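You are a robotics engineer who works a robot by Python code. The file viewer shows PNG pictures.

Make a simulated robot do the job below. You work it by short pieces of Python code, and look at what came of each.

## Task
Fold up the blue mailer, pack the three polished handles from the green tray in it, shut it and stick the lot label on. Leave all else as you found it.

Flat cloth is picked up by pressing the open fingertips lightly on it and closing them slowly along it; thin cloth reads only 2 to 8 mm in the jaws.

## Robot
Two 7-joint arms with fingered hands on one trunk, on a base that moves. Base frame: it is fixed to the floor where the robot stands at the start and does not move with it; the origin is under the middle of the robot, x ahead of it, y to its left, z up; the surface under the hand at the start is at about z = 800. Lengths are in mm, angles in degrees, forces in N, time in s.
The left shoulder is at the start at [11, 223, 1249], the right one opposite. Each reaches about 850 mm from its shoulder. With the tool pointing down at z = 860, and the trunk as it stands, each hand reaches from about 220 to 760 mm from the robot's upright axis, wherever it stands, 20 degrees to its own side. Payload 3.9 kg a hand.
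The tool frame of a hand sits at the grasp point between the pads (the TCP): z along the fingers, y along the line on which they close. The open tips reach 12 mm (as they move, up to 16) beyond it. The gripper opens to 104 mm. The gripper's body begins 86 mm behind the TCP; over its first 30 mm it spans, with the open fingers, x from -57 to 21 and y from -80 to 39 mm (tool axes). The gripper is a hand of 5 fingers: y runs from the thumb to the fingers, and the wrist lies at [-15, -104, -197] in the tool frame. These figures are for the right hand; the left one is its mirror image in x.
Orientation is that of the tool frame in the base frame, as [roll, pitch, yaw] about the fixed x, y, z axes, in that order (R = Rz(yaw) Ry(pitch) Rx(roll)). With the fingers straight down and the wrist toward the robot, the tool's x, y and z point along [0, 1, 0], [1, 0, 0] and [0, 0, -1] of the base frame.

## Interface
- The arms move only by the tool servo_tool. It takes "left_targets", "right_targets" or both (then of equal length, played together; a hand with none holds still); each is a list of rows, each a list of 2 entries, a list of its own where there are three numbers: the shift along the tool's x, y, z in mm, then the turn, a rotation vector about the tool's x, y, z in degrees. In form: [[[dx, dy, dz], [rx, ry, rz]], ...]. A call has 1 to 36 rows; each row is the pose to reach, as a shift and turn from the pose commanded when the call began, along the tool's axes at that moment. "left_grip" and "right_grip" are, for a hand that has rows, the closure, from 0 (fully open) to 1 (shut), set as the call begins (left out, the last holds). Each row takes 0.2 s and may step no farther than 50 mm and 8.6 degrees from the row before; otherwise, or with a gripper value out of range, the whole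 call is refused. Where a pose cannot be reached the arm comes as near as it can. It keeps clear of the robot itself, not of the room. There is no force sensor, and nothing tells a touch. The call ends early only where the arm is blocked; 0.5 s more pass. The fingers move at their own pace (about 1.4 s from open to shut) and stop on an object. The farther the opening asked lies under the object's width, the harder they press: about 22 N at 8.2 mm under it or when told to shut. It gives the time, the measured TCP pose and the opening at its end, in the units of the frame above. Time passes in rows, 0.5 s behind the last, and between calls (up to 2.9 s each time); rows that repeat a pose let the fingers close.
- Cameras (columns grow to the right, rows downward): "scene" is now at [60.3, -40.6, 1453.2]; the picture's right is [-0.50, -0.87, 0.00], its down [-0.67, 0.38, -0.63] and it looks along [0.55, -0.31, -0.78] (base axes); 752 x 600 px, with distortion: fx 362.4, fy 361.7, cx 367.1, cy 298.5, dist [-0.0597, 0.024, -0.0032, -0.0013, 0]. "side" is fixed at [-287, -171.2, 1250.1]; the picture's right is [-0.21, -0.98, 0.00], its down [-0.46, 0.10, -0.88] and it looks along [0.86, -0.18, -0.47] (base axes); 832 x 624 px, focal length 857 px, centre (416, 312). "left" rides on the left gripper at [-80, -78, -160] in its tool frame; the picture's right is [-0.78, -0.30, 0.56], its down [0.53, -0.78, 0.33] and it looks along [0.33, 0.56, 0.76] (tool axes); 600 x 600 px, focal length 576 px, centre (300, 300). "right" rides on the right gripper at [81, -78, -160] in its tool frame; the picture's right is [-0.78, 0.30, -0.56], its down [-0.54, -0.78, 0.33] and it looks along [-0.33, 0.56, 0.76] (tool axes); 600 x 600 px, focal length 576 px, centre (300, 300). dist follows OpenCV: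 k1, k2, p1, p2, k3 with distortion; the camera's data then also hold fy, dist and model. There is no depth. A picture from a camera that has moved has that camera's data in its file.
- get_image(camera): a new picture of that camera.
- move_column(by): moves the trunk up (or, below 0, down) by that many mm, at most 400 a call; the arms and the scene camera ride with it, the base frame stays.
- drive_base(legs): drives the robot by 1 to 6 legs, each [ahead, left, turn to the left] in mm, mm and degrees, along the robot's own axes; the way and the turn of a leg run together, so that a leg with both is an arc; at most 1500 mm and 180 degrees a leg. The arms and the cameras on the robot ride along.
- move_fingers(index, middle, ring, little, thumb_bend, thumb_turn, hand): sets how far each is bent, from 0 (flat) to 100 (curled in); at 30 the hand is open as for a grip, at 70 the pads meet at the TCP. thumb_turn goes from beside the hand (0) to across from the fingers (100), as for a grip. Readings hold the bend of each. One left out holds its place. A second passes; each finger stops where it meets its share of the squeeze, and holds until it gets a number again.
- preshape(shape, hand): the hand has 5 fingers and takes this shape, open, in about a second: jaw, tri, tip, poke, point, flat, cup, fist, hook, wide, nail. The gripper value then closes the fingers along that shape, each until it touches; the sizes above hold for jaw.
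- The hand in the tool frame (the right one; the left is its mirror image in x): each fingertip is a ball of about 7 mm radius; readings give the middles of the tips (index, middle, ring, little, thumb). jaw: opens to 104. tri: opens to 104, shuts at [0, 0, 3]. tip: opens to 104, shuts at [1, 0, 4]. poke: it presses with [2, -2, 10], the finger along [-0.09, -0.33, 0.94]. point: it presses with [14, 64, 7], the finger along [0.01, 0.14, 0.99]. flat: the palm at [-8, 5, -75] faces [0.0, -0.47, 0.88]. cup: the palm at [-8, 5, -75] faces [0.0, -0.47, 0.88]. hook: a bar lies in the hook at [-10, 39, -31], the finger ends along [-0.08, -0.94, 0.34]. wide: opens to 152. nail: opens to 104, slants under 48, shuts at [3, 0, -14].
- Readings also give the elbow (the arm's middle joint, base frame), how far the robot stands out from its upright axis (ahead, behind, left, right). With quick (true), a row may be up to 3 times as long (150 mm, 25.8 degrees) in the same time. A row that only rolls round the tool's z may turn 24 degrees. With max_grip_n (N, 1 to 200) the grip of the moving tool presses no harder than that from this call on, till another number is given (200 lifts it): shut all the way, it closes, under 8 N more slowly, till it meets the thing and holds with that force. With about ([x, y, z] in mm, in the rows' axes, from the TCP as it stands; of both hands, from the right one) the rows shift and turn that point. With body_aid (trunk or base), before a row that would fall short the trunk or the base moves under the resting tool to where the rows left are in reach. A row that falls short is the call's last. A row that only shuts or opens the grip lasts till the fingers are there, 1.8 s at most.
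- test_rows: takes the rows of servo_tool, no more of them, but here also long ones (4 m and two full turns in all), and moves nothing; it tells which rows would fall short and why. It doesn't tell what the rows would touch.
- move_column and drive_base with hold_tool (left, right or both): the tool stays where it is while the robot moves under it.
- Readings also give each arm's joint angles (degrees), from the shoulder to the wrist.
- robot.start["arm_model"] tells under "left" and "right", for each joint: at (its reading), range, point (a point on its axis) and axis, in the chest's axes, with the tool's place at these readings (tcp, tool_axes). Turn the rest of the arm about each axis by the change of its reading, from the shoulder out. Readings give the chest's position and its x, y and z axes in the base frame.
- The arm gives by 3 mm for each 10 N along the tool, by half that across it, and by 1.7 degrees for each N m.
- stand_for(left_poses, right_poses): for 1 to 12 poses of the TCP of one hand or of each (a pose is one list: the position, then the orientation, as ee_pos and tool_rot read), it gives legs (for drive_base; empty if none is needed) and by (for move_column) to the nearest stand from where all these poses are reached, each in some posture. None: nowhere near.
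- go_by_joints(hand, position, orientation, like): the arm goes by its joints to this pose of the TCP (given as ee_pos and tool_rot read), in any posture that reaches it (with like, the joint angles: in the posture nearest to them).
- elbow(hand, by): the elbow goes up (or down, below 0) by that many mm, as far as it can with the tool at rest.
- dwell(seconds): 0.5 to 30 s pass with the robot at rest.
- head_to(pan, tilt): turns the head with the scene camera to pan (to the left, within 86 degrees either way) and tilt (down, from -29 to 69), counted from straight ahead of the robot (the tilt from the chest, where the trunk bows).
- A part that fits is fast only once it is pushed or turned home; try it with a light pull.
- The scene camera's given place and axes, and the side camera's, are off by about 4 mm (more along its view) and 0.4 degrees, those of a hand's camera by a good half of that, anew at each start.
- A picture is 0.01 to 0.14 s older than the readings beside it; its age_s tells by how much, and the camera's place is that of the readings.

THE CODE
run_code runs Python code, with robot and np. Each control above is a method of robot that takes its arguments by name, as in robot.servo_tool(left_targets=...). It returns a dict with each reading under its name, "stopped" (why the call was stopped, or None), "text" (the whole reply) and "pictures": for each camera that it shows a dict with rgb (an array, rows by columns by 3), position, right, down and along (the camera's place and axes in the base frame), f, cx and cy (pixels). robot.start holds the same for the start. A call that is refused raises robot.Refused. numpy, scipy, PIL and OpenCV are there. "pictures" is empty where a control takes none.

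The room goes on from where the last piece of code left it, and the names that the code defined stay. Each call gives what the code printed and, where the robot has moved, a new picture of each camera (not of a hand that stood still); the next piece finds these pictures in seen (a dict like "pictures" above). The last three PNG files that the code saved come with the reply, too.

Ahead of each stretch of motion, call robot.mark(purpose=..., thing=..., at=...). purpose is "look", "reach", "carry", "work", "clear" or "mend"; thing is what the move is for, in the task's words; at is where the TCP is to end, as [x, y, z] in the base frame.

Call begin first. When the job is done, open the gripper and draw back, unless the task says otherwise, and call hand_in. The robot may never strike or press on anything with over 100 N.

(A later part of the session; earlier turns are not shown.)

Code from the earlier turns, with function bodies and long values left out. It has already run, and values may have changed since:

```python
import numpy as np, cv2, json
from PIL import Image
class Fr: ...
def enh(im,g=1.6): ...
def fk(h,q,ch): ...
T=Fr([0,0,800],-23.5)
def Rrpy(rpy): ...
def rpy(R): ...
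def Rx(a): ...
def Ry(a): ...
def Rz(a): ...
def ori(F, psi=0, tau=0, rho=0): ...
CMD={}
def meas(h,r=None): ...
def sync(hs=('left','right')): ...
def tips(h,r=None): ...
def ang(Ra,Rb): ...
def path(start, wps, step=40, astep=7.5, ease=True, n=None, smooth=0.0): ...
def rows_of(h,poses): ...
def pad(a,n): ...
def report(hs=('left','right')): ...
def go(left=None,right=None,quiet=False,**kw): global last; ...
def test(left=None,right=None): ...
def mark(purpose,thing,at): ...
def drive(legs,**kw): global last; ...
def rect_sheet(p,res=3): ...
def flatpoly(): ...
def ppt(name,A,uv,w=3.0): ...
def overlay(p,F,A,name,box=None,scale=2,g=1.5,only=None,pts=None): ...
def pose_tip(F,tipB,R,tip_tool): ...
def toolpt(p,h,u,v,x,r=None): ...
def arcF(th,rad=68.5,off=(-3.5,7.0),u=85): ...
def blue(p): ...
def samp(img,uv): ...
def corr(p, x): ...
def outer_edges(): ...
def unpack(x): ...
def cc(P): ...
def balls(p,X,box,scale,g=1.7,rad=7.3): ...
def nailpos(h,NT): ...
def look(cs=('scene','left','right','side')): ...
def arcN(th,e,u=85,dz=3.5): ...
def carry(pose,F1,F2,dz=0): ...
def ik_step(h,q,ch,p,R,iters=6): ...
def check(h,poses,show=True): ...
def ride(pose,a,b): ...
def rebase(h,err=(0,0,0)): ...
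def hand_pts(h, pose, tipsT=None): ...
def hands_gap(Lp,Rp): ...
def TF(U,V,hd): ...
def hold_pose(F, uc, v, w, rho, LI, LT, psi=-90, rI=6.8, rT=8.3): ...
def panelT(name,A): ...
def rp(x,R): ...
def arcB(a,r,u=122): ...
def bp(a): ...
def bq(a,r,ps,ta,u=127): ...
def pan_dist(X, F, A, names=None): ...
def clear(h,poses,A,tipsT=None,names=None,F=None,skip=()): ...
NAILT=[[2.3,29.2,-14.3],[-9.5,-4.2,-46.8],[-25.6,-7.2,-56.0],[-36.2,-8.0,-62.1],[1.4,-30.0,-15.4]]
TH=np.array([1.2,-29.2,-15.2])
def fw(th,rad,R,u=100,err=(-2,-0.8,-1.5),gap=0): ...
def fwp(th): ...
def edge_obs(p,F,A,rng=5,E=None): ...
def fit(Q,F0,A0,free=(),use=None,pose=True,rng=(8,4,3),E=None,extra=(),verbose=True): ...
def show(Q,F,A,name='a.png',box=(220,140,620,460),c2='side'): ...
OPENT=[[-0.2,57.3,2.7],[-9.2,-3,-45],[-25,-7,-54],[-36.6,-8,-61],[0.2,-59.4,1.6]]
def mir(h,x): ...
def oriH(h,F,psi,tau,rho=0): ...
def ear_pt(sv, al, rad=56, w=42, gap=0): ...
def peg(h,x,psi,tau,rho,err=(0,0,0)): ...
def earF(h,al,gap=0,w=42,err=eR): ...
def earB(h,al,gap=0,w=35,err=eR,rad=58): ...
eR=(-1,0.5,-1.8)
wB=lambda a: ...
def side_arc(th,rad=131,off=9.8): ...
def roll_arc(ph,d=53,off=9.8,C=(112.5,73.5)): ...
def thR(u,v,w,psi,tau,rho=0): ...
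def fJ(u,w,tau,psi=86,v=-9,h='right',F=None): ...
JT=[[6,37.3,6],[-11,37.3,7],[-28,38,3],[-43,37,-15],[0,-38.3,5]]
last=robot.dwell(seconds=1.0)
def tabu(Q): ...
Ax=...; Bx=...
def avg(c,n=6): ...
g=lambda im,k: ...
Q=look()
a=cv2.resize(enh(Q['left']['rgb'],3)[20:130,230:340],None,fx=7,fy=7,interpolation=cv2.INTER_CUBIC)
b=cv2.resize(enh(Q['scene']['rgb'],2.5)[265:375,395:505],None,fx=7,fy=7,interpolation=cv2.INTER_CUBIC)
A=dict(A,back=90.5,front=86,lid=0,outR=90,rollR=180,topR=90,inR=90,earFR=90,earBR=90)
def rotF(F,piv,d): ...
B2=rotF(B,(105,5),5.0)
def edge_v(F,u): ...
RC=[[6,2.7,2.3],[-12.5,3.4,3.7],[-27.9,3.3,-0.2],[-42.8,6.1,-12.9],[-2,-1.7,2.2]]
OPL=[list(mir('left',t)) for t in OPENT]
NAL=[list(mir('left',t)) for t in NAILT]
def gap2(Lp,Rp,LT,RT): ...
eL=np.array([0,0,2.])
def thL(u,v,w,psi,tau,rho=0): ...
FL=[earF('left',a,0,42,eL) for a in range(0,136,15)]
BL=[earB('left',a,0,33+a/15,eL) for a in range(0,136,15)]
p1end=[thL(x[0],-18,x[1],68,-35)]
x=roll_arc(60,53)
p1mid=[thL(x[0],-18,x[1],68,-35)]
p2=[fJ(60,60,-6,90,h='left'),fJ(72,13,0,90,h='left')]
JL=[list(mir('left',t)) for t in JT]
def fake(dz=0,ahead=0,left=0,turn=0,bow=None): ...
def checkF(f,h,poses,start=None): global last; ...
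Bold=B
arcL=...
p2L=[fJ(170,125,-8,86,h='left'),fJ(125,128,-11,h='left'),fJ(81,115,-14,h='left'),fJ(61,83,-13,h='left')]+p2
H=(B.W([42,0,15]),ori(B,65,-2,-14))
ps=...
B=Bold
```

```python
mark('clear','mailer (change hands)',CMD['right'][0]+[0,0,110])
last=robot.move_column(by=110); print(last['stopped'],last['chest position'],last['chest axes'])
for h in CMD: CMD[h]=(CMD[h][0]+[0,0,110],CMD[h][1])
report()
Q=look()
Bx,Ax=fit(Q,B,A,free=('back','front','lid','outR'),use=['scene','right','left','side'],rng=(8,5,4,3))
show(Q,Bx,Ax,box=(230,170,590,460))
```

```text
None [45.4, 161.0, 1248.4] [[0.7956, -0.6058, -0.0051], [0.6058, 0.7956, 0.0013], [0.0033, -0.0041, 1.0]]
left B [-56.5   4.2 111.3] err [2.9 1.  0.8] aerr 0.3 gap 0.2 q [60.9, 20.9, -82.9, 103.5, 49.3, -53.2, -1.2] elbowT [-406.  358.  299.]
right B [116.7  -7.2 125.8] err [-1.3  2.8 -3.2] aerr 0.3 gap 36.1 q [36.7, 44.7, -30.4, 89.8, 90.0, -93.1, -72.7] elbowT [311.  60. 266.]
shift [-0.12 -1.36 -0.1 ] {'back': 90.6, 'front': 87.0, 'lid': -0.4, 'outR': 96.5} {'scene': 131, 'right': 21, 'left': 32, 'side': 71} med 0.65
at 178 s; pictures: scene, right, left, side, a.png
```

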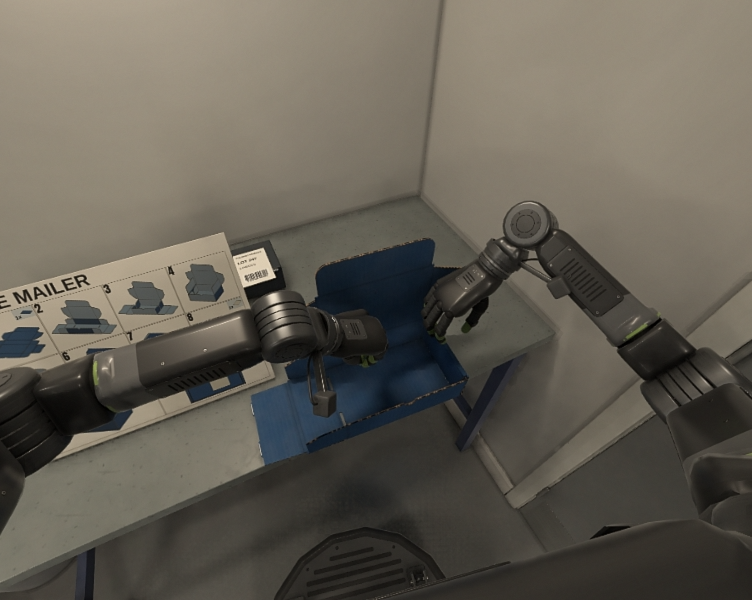

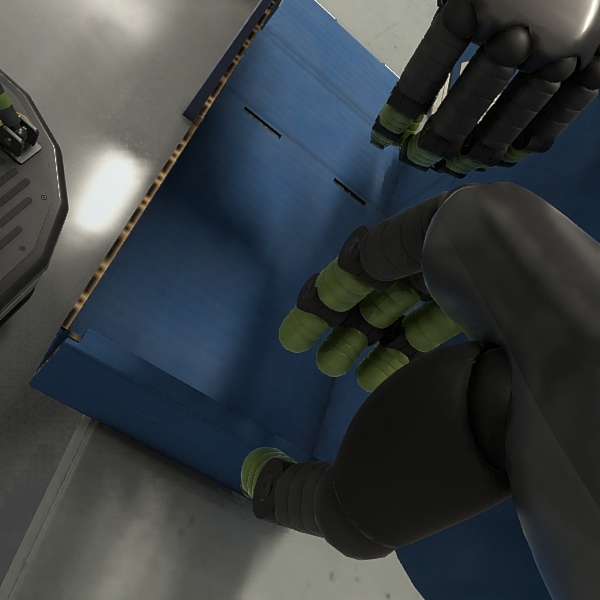

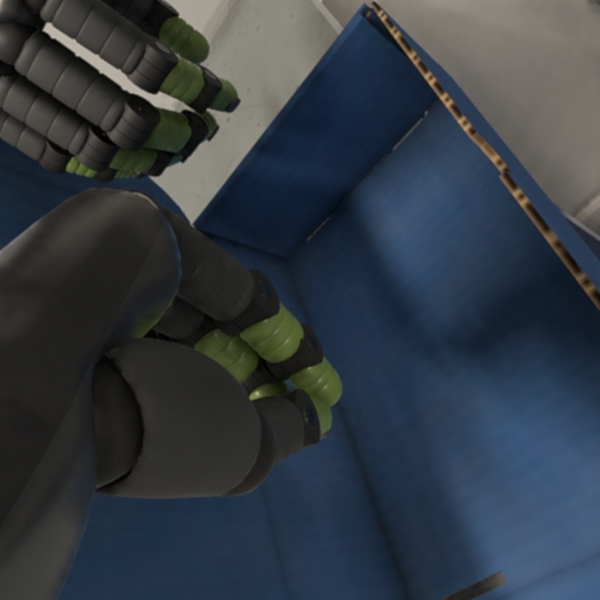

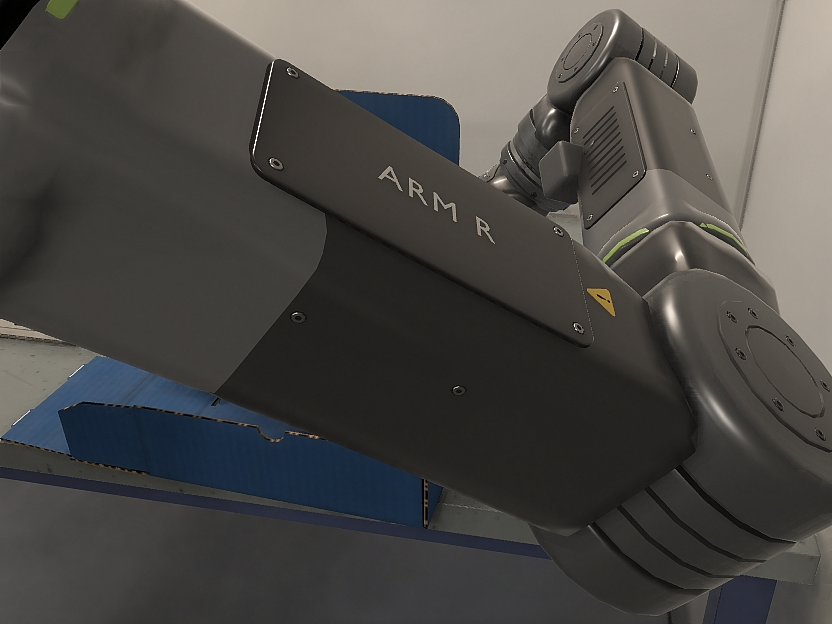

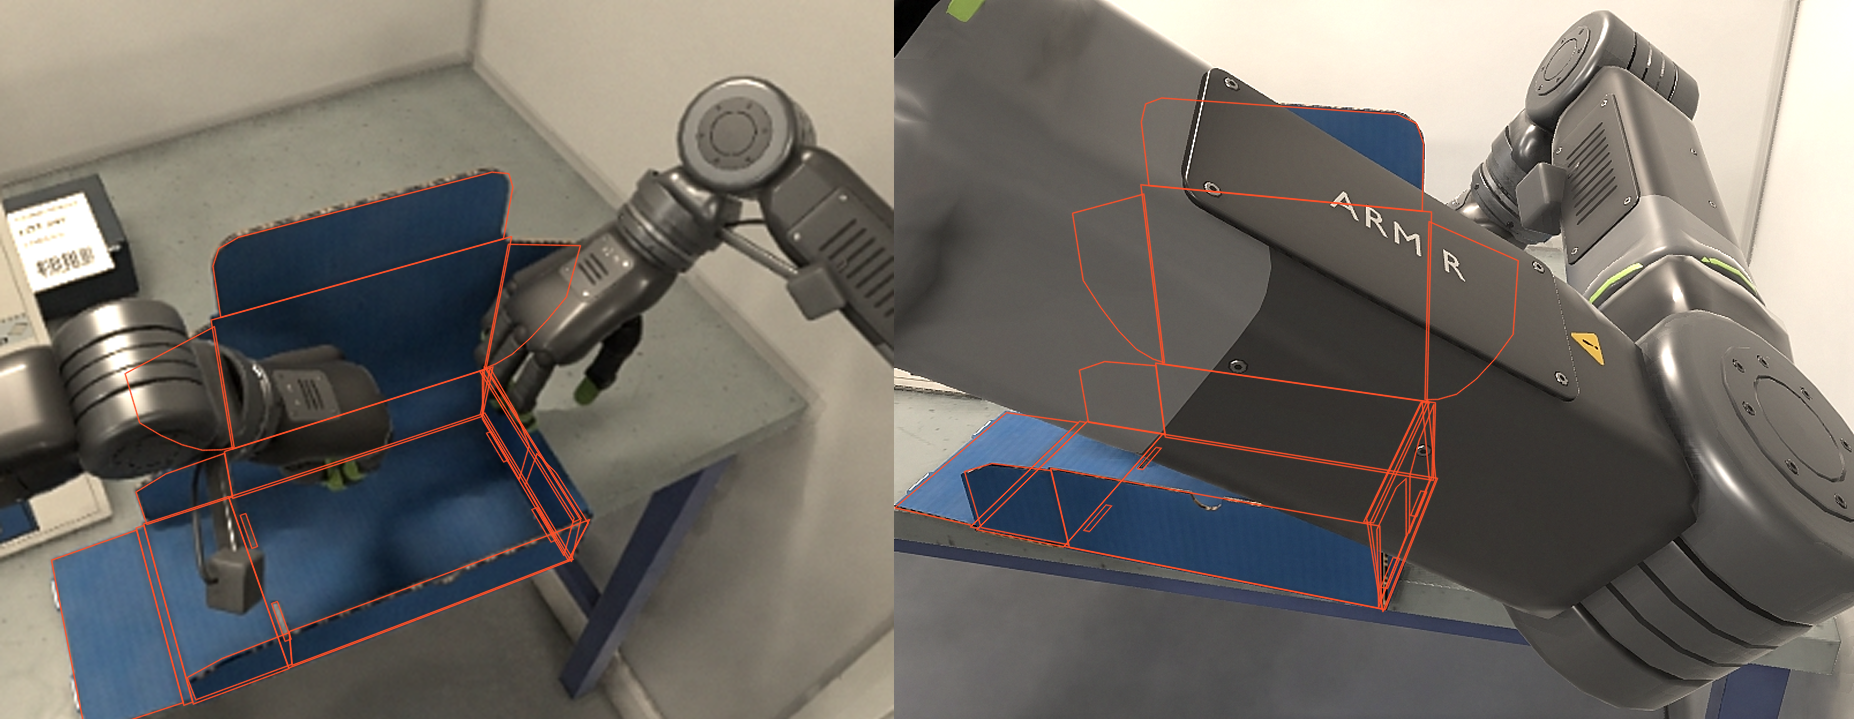

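```python
B=Bx; A=dict(Ax,outR=90)
eL=np.array([1.5,0.5,1.])
def pegL(u,v,w,psi,tau,rho): return peg('left',np.array([-u,v,w],float),psi,tau,rho,eL)
app=path(CMD['left'],[pegL(-120,-45,112,42,4,4),pegL(-165,-95,92,24,7,8),pegL(-172,-99,62,20,8,8),earF('left',0,8,43,eL)],step=42,astep=8,smooth=0.4)
fold=[earF('left',a,0,42,eL) for a in (4,18,34,50,66,82,98,112,124,132,134)]
ex=[earF('left',120,1,50,eL),earF('left',100,3,62,eL),earF('left',84,8,72,eL)]
Hc=lambda w,F=None:((F or B).W([42,0,w]),ori(F or B,65,-2,-14))
Rp=path(CMD['right'],[(B.W([75,-3,112]),ori(B,76,-1,-8)),(B.W([48,0,75]),ori(B,67,-2,-13)),Hc(30)],step=30,smooth=0.4)+[Hc(19),Hc(13),Hc(9)]
print(len(app),len(Rp))
print(clear('left',app,A,OPL)); print(clear('right',Rp[:-2],A,RC))
check('left',app+fold+ex); check('right',Rp)
n=max(len(app),len(Rp))
print(min(gap2([a],b,OPL,RC) for a,b in zip(pad(app+fold+ex,30),pad(list(Rp),30))))
```

```text
12 10
{'earFL': (6.3, 11, 19), 'lid': (31.5, 0, 18), 'front': (34.5, 8, 19), 'outL': (35.3, 11, 19), 'topL': (39.4, 11, 19)}
{'floor': (5.4, 7, 19), 'inR': (14.9, 5, 14), 'topR': (15.8, 5, 14), 'earFR': (18.6, 7, 14), 'lid': (20.3, 4, 18)}
left elbowT end [-481.  292.  233.] max U -412 worst U -47 min z 200 wrist maxU -109 reach 255..411
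   q end [ 41.  32. -73. 126.  27. -82.  64.] min [ 29.  22. -82. 106.   8. -95.   4.] max [ 60.  35. -73. 140.  46. -55.  77.]
right elbowT end [273. -10. 202.] max U 313 worst U 369 min z 202 wrist maxU 283 reach 403..464
   q end [ 14.  40. -31. 102.  61. -56. -53.] min [ 14.  40. -31.  93.  61. -90. -70.] max [ 35.  46. -28. 108.  89. -56. -50.]
(54, 15, 15)
at 178 s; pictures: none, as the robot has not moved
```

```python
def earFL(al,gap=0,w=42): return peg('left',ear_pt(-1,al,56,w,gap),9+26*al/135,8,10-2*al/135,eL)
app=path(CMD['left'],[pegL(-120,-45,112,40,4,4),pegL(-165,-95,92,14,7,10),pegL(-172,-99,62,9,8,10),earFL(0,8,43)],step=42,astep=8.2,smooth=0.4)
fold=[earFL(a) for a in (4,18,34,50,66,82,98,112,124,132,134)]
ex=[earFL(120,1,50),earFL(100,3,62),earFL(84,8,72)]
o=check('left',app+fold+ex); print(clear('left',app,A,OPL))
assert o[:,7].min()>262
last=robot.preshape(shape='nail',hand='left')
mark('reach','front left ear of the mailer',app[-1][0])
r=go(left=app,right=Rp,right_grip=1.0,left_grip=0.0)
print(B.L(tips('left')).round(1)[0],last['left_fingertips'],last['right_fingertips'])
```

```text
left elbowT end [-476.  289.  227.] max U -412 worst U -47 min z 183 wrist maxU -109 reach 257..411
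   q end [ 40.  31. -73. 126.  24. -84.  68.] min [  25.   22.  -82.  106.    3. -101.    4.] max [ 60.  32. -73. 139.  46. -55.  86.]
{'earFL': (6.3, 12, 19), 'lid': (31.5, 0, 18), 'front': (34.2, 8, 19), 'outL': (35.3, 12, 19), 'topL': (39.4, 12, 19)}
Traceback (most recent call last):
  File "code100", line 7, in <module>
    assert o[:,7].min()>262
           ^^^^^^^^^^^^^^^^
AssertionError
at 178 s; pictures: none, as the robot has not moved
```

```python
t=test(left=app+fold+ex,right=Rp)
```

```text
every row is in reach
left fingertips at the last pose, as now bent (base frame): [[320.0, -39.0, 879.0], [333.0, -28.0, 876.0], [347.0, -19.0, 877.0], [362.0, -12.0, 886.0], [324.0, -30.0, 879.0]]
right fingertips at the last pose, as now bent (base frame): [[309.0, -228.0, 801.0], [318.0, -241.0, 805.0], [327.0, -253.0, 813.0], [336.0, -262.0, 829.0], [272.0, -263.0, 802.0]]
at 178 s; pictures: scene, side
```

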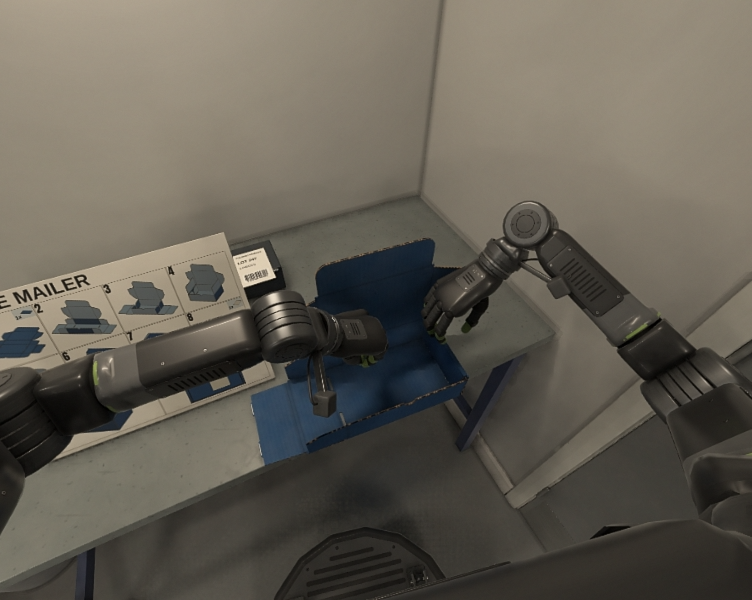

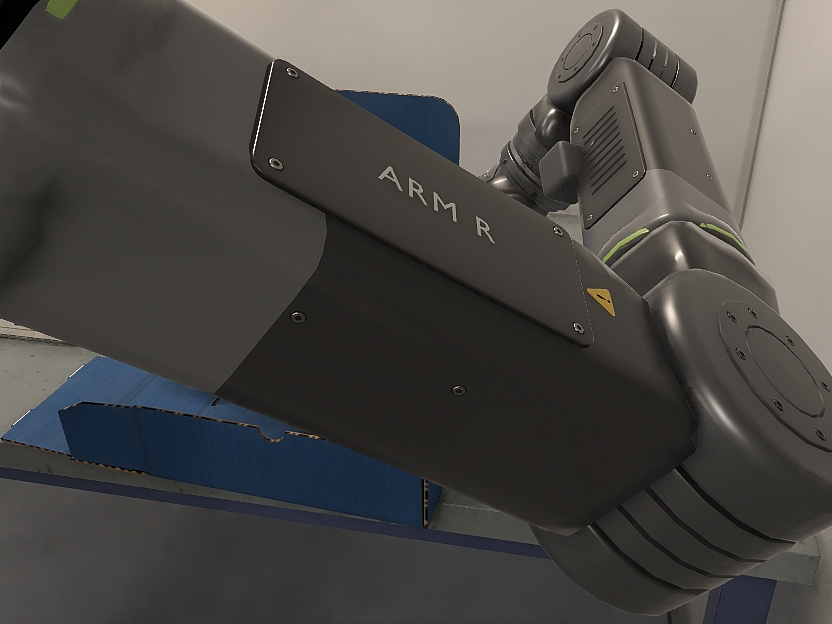

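```python
mark('reach','front left ear of the mailer',app[-1][0])
last=robot.preshape(shape='nail',hand='left')
r=go(left=app,right=Rp,right_grip=1.0,left_grip=0.0)
print(B.L(tips('left')).round(1)[0],last['left_fingertips'],last['right_fingertips'])
Q=look()
Bx,Ax=fit(Q,B,A,free=('back','front','earFL'),use=['scene','right','left','side'],rng=(8,5,4,3))
```

```text
left B [-183.7 -146.8   55.1] err [0.2 2.6 2.6] aerr 0.2 gap 96.5 q [25.4, 29.1, -78.0, 134.0, 3.0, -96.1, 85.3] elbowT [-484.  227.  182.]
right B [37.4  2.6 16.9] err [-4.6  2.6  7.9] aerr 0.9 gap 0.0 q [14.7, 39.6, -31.2, 102.9, 61.2, -56.2, -52.3] elbowT [276.  -7. 200.]
[-173.2  -91.9   44.1] [[0.1, 56.9, 3.5], [9.6, -4.1, -47.1], [25.1, -7.1, -54.9], [35.9, -9.3, -60.3], [0.2, -60.2, 1.1]] [[6.4, 2.6, 2.5], [-10.7, 2.3, 3.0], [-27.1, 3.1, -1.0], [-43.0, 5.7, -12.5], [-2.1, -3.6, 1.1]]
shift [-0.83  1.84 -0.05] {'back': 90.6, 'front': 86.1, 'earFL': -1.2} {'scene': 142, 'right': 27, 'left': 42, 'side': 49} med 0.78
at 184 s; pictures: scene, right, left, side
```

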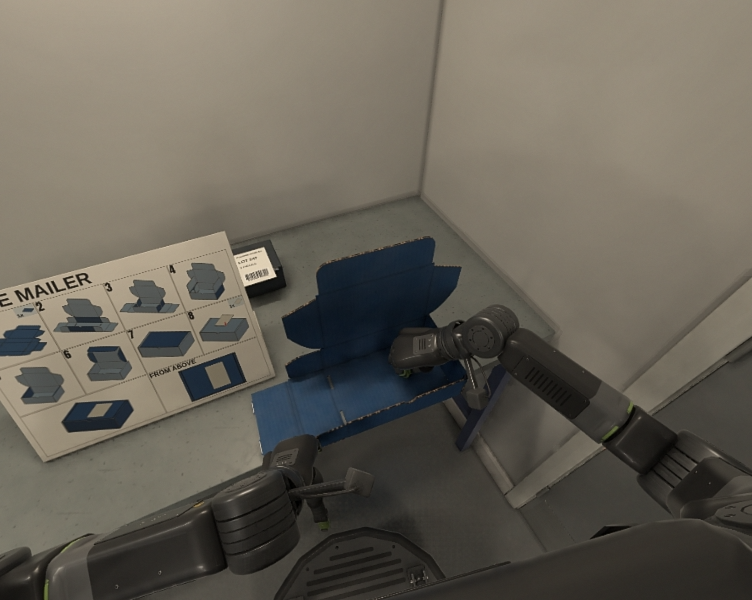

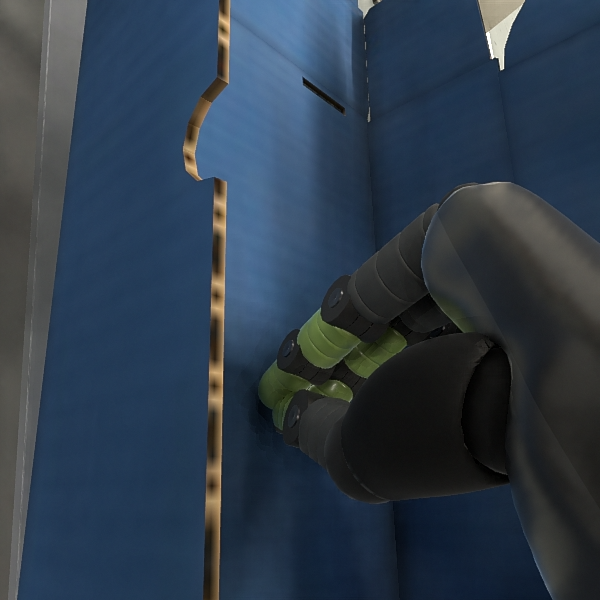

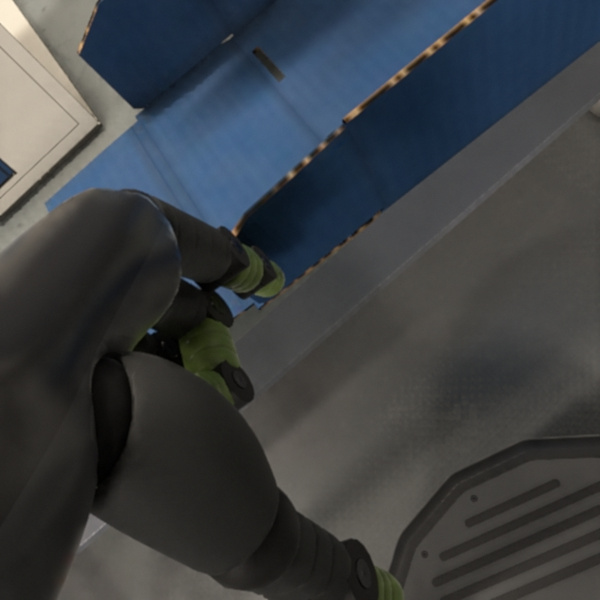

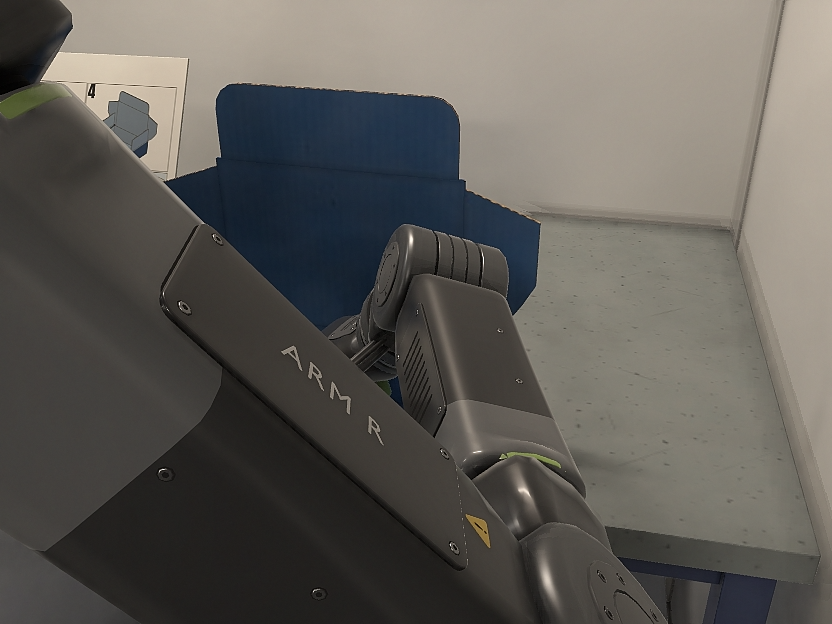

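```python
eL=np.array([0.5,1.5,2.])
fold=[earFL(a) for a in (4,18,34,50,66,82,98,112,124,132,134)]
ex=[earFL(120,1,48),earFL(100,3,58),earFL(84,8,68)]
tr=path(ex[-1],[pegL(-150,10,78,18,6,11),pegL(-181,55,76,9,4,14),pegL(-182,86,75,6,4,14)],step=35,smooth=0.4)
print(clear('left',tr,dict(A,earFL=92),OPL)); o=check('left',fold+ex+tr)
mark('work','fold the front left ear in',fold[-1][0])
r=go(left=fold+ex+tr)
print(B.L(tips('left')).round(1)[0]); report(['right'])
Q=look()
Bx,Ax=fit(Q,B,dict(A,earFL=92),free=('back','front','earFL','earBL'),use=['scene','right','left','side'],rng=(10,6,4,3))
Image.fromarray(np.hstack([overlay(Q['scene'],Bx,Ax,None,(230,200,530,480),600/280,2)[:600],overlay(Q['right'],Bx,Ax,None,None,1,2),overlay(Q['left'],Bx,Ax,None,None,1,2)])).save('a.png')
```

```text
{'earBL': (6.7, 3, 19), 'dustL': (14.3, 4, 15), 'earFL': (22.4, 0, 19), 'back': (59.0, 2, 19), 'outL': (60.0, 0, 19)}
left elbowT end [-493.  282.  229.] max U -436 worst U -50 min z 185 wrist maxU -136 reach 294..371
   q end [ 38.  33. -64. 116.  21. -78.  77.] min [ 26.  23. -77. 115.   5. -94.  60.] max [ 41.  34. -64. 132.  25. -78.  84.]
left B [-187.9   29.3   79.8] err [2.  1.3 0.2] aerr 0.2 gap 96.6 q [38.5, 33.1, -64.3, 116.0, 21.6, -78.0, 76.7] elbowT [-491.  283.  227.]
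[-179.2   85.7   73.6]
right B [37.4  2.8 16.9] err [-4.6  2.8  7.9] aerr 0.8 gap 0.0 q [14.6, 39.5, -31.2, 102.9, 61.2, -56.2, -52.4] elbowT [271.  -9. 202.]
shift [0.24 1.58 0.51] {'back': 90.7, 'front': 85.9, 'earFL': 85.2, 'earBL': -1.6} {'scene': 139, 'right': 27, 'left': 35, 'side': 48} med 0.68
at 192 s; pictures: scene, left, side, a.png
```

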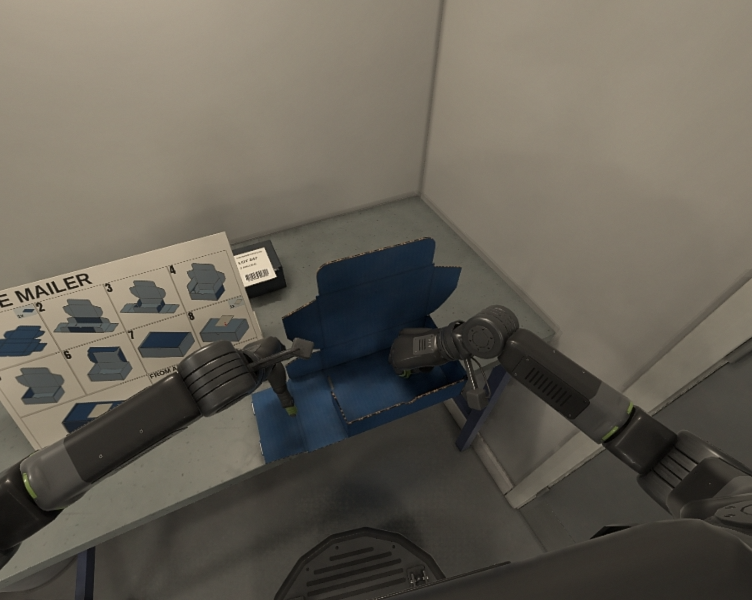

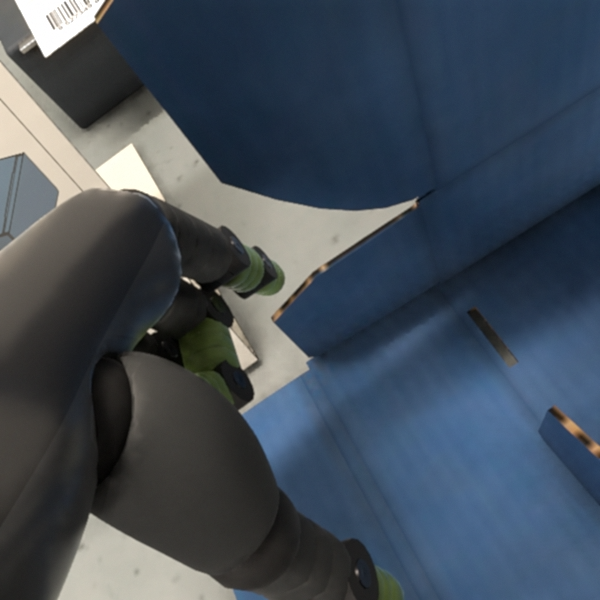

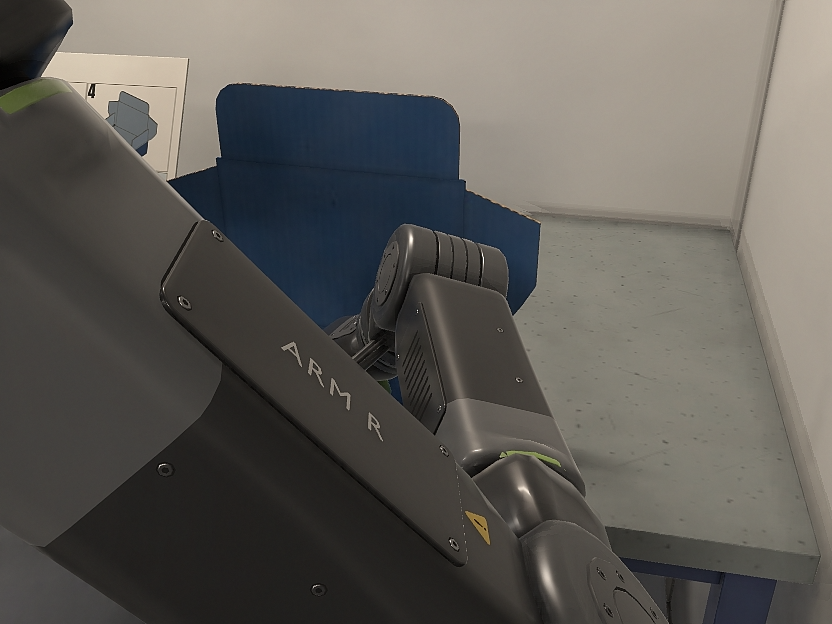

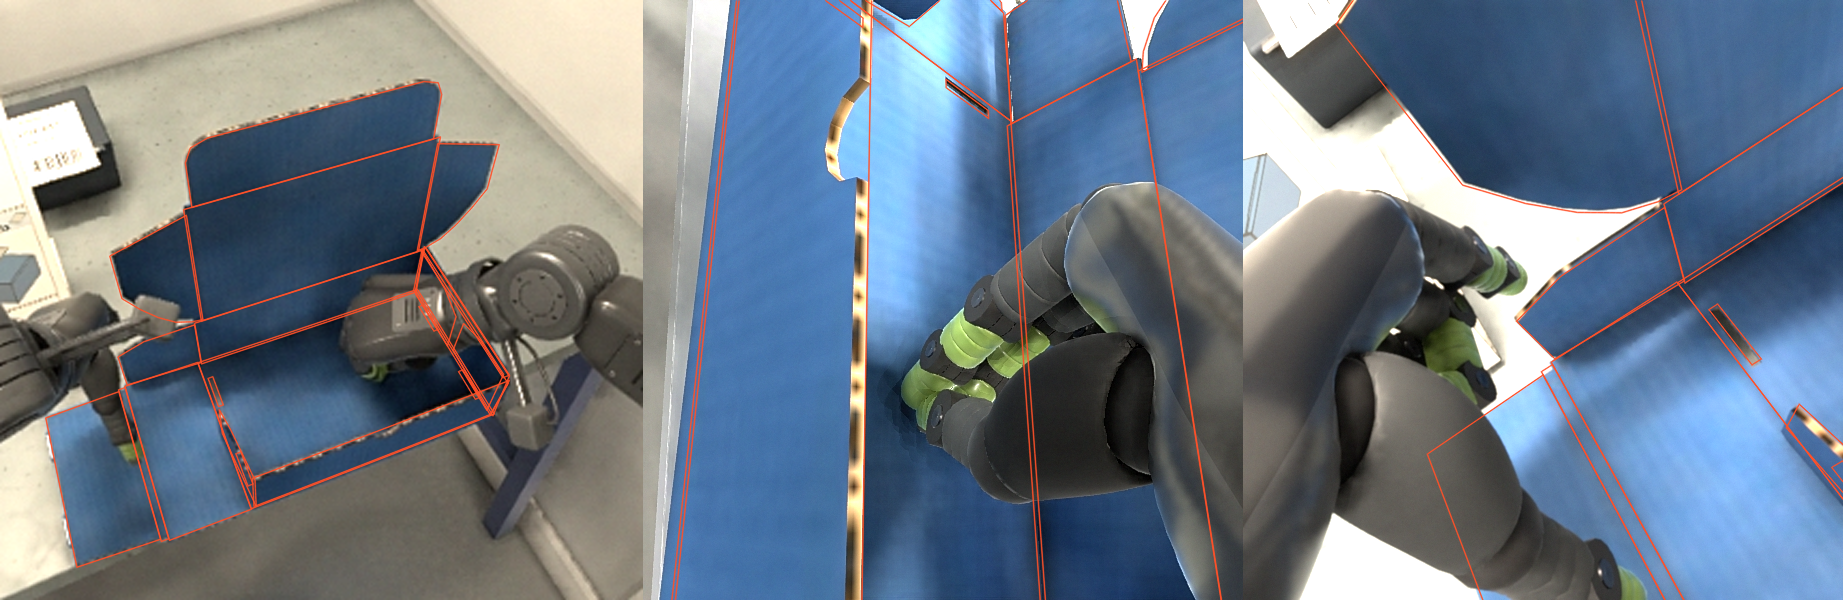

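```python
B=Bx; A=Ax; eL=np.array([1.5,1.0,0.5])
dn=[pegL(-181,91,70,6,4,14),pegL(-178,93,52,6,4,14),pegL(-175,92,36,6,4,14),pegL(-174,86,34,6,4,14),pegL(-175.5,78,34,5,4,14),pegL(-178,68,34,3,4,14),pegL(-180,61,34,2,4,14),pegL(-180.5,59,34,1.5,4,14)]
print(clear('left',dn[:4],A,OPL))
Rp=[Hc(15),Hc(24),Hc(31)]
mark('carry','turn the mailer so that its left panel overhangs',dn[-1][0])
r=go(left=dn,right=Rp)
print(B.L(tips('left')).round(1)[0])
Q=look()
Bx,Ax=fit(Q,rotF(B,(105,5),4.8),A,free=('back','front','earFL','earBL'),use=['scene','right','left','side'],rng=(12,8,4,3))
print(T.L(Bx.o),Bx.hd,[(u,edge_v(Bx,u)) for u in (-250,0,119)])
Image.fromarray(np.hstack([overlay(Q['scene'],Bx,Ax,None,(230,200,530,480),600/280,2)[:600],overlay(Q['right'],Bx,Ax,None,None,1,2),overlay(Q['left'],Bx,Ax,None,None,1,2)])).save('a.png')
```

```text
{'earBL': (-1.7, 3, 19), 'dustL': (13.8, 1, 7), 'outL': (24.4, 3, 19), 'topL': (28.4, 3, 19), 'inL': (32.1, 3, 23)}
left B [-182.7    1.9   41.7] err [2.2 0.8 1.6] aerr 0.3 gap 96.6 q [32.3, 31.1, -66.9, 116.1, 11.8, -79.2, 83.6] elbowT [-486.  264.  207.]
right B [41.5  1.1 28.5] err [-0.5  1.1 -2.5] aerr 0.3 gap 0.0 q [15.8, 40.6, -31.1, 104.4, 61.8, -58.5, -51.4] elbowT [276.  -5. 209.]
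[-178.4   58.8   35.4]
shift [ 2.26 -2.18  1.55] {'back': 91.0, 'front': 86.1, 'earFL': 85.3, 'earBL': 2.6} {'scene': 134, 'right': 22, 'left': 26, 'side': 44} med 0.69
[ 72.07983815 359.04370575  -1.58637419] -21.2922925810304 [(-250, np.float64(-30.0)), (0, np.float64(-42.5)), (119, np.float64(-48.5))]
at 198 s; pictures: scene, right, left, side, a.png
```

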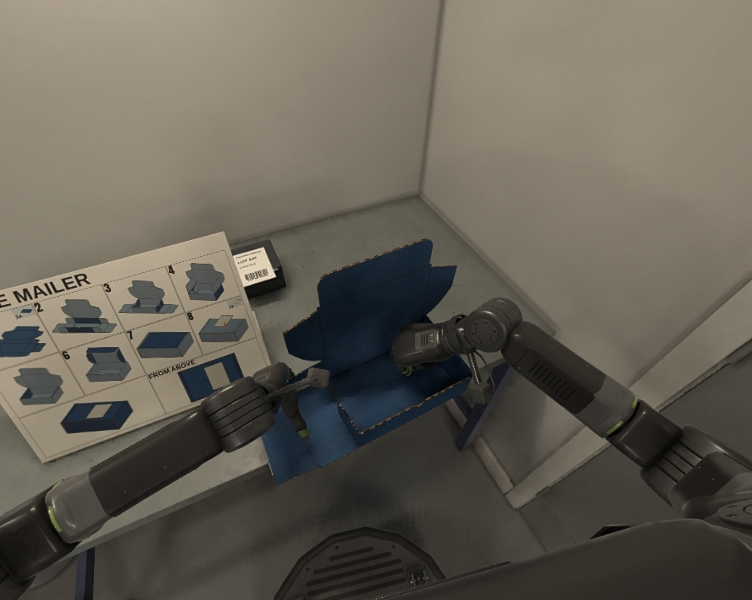

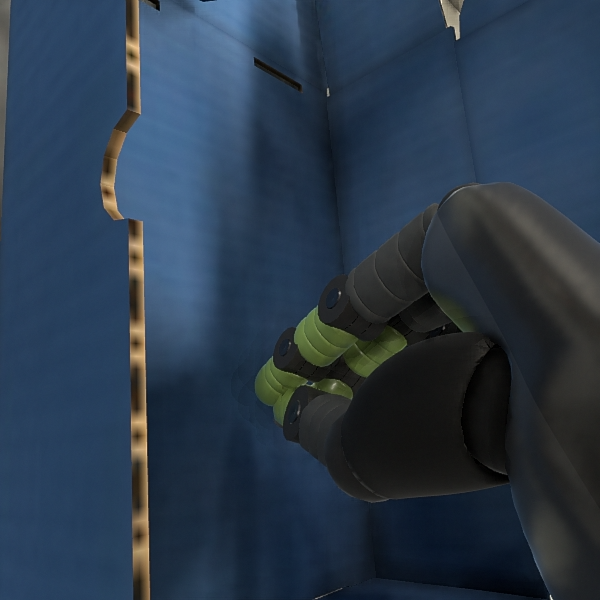

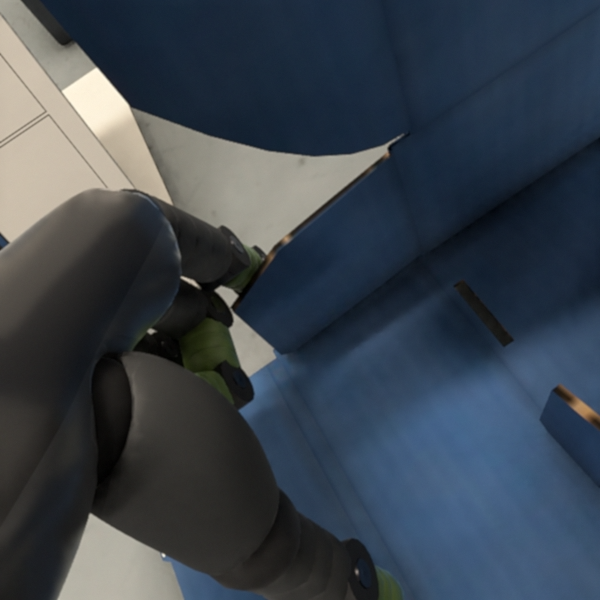

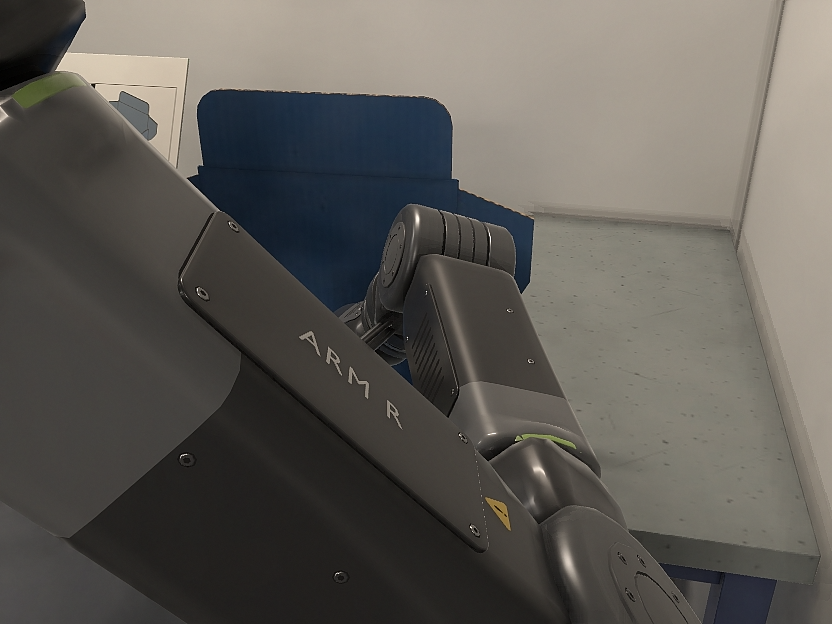

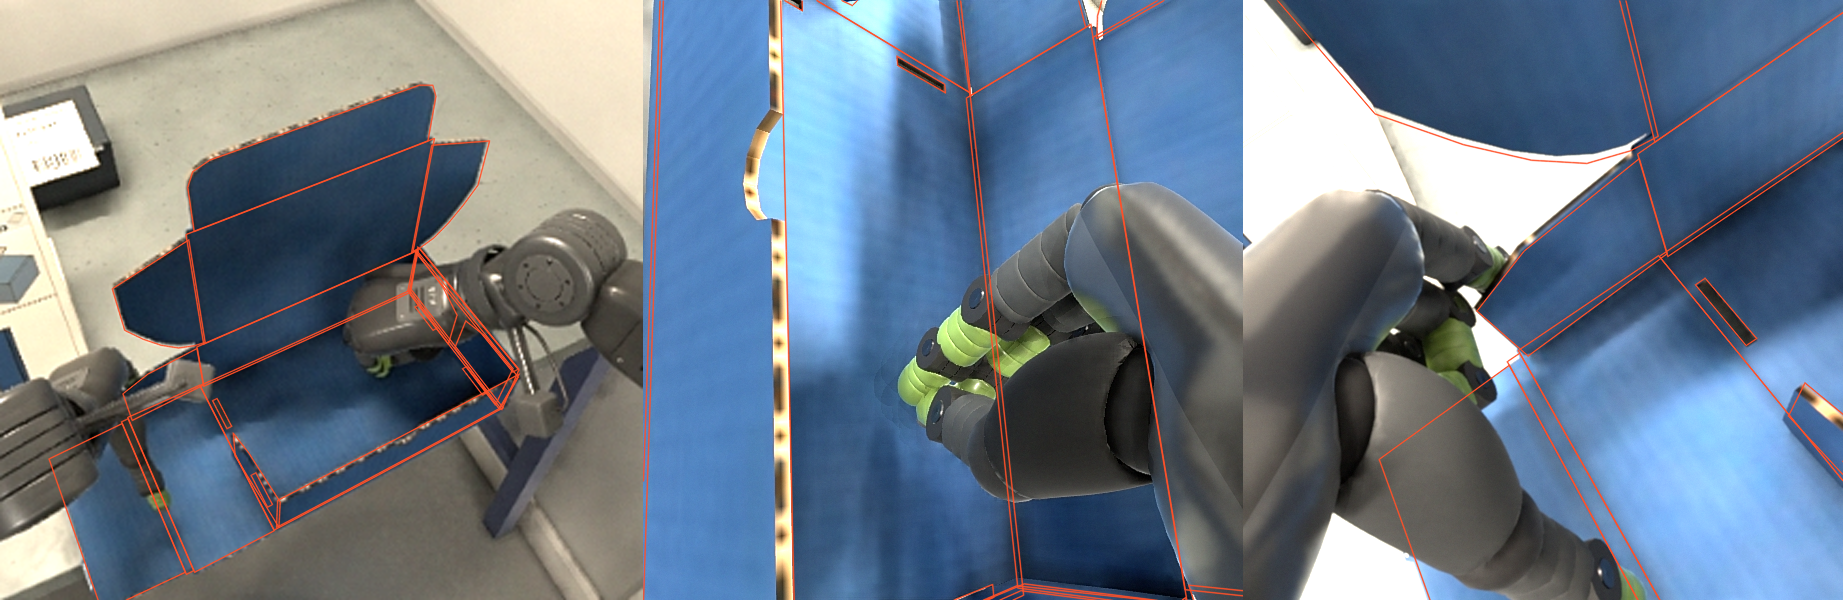

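```python
B=Bx; A=Ax; eL=np.array([2,0.8,1.3])
print(B.L(tips('left')).round(1)[0],B.L(CMD['right'][0]))
pc=B.L(CMD['right'][0])
Hc=lambda w:(B.W([43,2,w]),ori(B,62,-2,-14))
Rp=[Hc(21),Hc(13),Hc(9)]
def earBL(al,gap=0,w=None): return peg('left',ear_pt(1,al,58,w or 34+al/16,gap),7+27*al/135,4-8*al/135,14-6*al/135,eL)
c=CMD['left']; e0=earBL(0,1)
fold=[c,path(c,[e0],n=2,ease=False)[0],e0]+[earBL(a) for a in (10,24,40,56,72,88,103,116,125,129)]
ex=[earBL(116,1,50),earBL(100,3,60),earBL(86,8,68)]
# on to the place over the left panel's near corner
tr=path(ex[-1],[pegL(-170,5,78,26,-6,6),pegL(-215,-25,80,29,-20,2),thL(262,-98,45,30,-30)],step=38,smooth=0.4)
for a,ps in zip((10,24,40,56,72,88,103,116,125,129),fold[3:]): print(a,clear('left',[ps],dict(A,earBL=a),OPL))
print(clear('left',tr,dict(A,earBL=92),OPL)); o=check('left',fold+ex+tr); print(gap2(fold,Hc(16),OPL,RC))
```

```text
[-172.8   89.3   35.4] [39.73253763  6.39440897 31.        ]
10 {'earBL': (0.1, 0, 19), 'outL': (23.3, 0, 19), 'dustL': (24.2, 0, 7), 'topL': (26.6, 0, 19), 'inL': (29.8, 0, 19)}
24 {'earBL': (0.6, 0, 19), 'outL': (24.2, 0, 19), 'topL': (28.3, 0, 19), 'inL': (29.2, 0, 23), 'dustL': (32.1, 0, 15)}
40 {'earBL': (1.1, 0, 19), 'outL': (25.2, 0, 19), 'topL': (28.3, 0, 23), 'inL': (28.3, 0, 23), 'dustL': (36.7, 0, 15)}
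56 {'earBL': (1.5, 0, 19), 'outL': (26.2, 0, 19), 'topL': (27.5, 0, 23), 'inL': (27.8, 0, 23), 'dustL': (42.5, 0, 15)}
72 {'earBL': (1.8, 0, 19), 'outL': (27.2, 0, 19), 'topL': (28.0, 0, 23), 'inL': (29.9, 0, 23), 'earFL': (30.0, 0, 19)}
88 {'earBL': (2.0, 0, 19), 'earFL': (19.2, 0, 19), 'outL': (27.2, 0, 23), 'floor': (29.5, 0, 19), 'topL': (30.4, 0, 23)}
103 {'earBL': (2.0, 0, 19), 'earFL': (18.8, 0, 19), 'outL': (25.8, 0, 23), 'floor': (29.1, 0, 19), 'topL': (34.1, 0, 23)}
116 {'earBL': (1.9, 0, 19), 'earFL': (20.8, 0, 20), 'outL': (24.2, 0, 23), 'floor': (30.0, 0, 19), 'front': (33.6, 0, 23)}
125 {'earBL': (1.7, 0, 19), 'earFL': (15.9, 0, 20), 'outL': (23.5, 0, 23), 'front': (28.2, 0, 23), 'floor': (30.5, 0, 19)}
129 {'earBL': (1.6, 0, 19), 'earFL': (14.5, 0, 20), 'outL': (23.3, 0, 23), 'front': (26.2, 0, 23), 'dustL': (28.0, 0, 18)}
{'earFL': (31.4, 0, 19), 'earBL': (32.4, 0, 19), 'inL': (35.1, 5, 23), 'topL': (56.8, 0, 23), 'outL': (57.2, 0, 23)}
left elbowT end [-564.  192.  210.] max U -443 worst U -48 min z 195 wrist maxU -142 reach 277..374
   q end [ 18.  44. -93. 129. -52. -76.  90.] min [ 18.  24. -93. 115. -52. -86.  71.] max [ 36.  44. -67. 135.  11. -74.  90.]
(68, 19, 15)
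at 198 s; pictures: none, as the robot has not moved
```

```python
fold=[c,path(c,[earBL(0,3)],n=2,ease=False)[0],earBL(0,3)]+[earBL(a) for a in (9,23,39,55,71,87,102,114,123,127)]
mark('work','fold the rear left ear in',fold[-1][0])
r=go(left=fold+ex,right=Rp)
mark('reach','left side panel of the mailer',tr[-1][0])
r=go(left=tr)
print(B.L(tips('left')).round(1)); report(['right'])
Q=look()
Bx,Ax=fit(Q,B,dict(A,earBL=92),free=('back','front','earFL','earBL'),use=['scene','right','left','side'],rng=(12,8,4,3))
print(T.L(Bx.o),Bx.hd,[(u,edge_v(Bx,u)) for u in (-250,0,119)])
Image.fromarray(np.hstack([overlay(Q['scene'],Bx,Ax,None,(230,200,530,480),600/280,2)[:600],overlay(Q['right'],Bx,Ax,None,None,1,2),overlay(Q['left'],Bx,Ax,None,None,1,2)])).save('a.png')
```

```text
left B [-160.2  -32.5   69.5] err [1.9 0.3 1.2] aerr 0.2 gap 91.2 q [33.1, 28.3, -74.2, 125.1, 6.2, -84.0, 76.0] elbowT [-472.  263.  202.]
right B [39.3  5.  17.6] err [-3.7  3.   8.6] aerr 0.7 gap 0.0 q [15.6, 40.9, -31.7, 101.8, 65.8, -57.0, -57.9] elbowT [278.  -6. 206.]
left B [-245.1  -68.8   47.3] err [1.5 0.1 0.8] aerr 0.4 gap 91.2 q [18.6, 44.0, -93.3, 129.6, -51.3, -75.9, 89.7] elbowT [-564.  195.  208.]
[[-219.1  -23.1   75.1]
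 [-267.2  -87.3   86. ]
 [-283.9  -85.1   91.1]
 [-295.6  -83.7   94.7]
 [-271.1 -113.4   16.2]]
right B [39.3  5.  17.6] err [-3.7  3.   8.6] aerr 0.7 gap 0.0 q [15.6, 40.9, -31.7, 101.8, 65.8, -57.1, -57.9] elbowT [280.  -5. 207.]
shift [0.13 1.76 0.43] {'back': 91.4, 'front': 84.9, 'earFL': 84.6, 'earBL': 89.4} {'scene': 132, 'right': 21, 'left': 36, 'side': 44} med 0.8
[ 72.13740013 360.80551114  -1.58637419] -20.860613660448593 [(-250, np.float64(-30.0)), (0, np.float64(-44.0)), (119, np.float64(-51.0))]
at 208 s; pictures: scene, right, left, side, a.png
```

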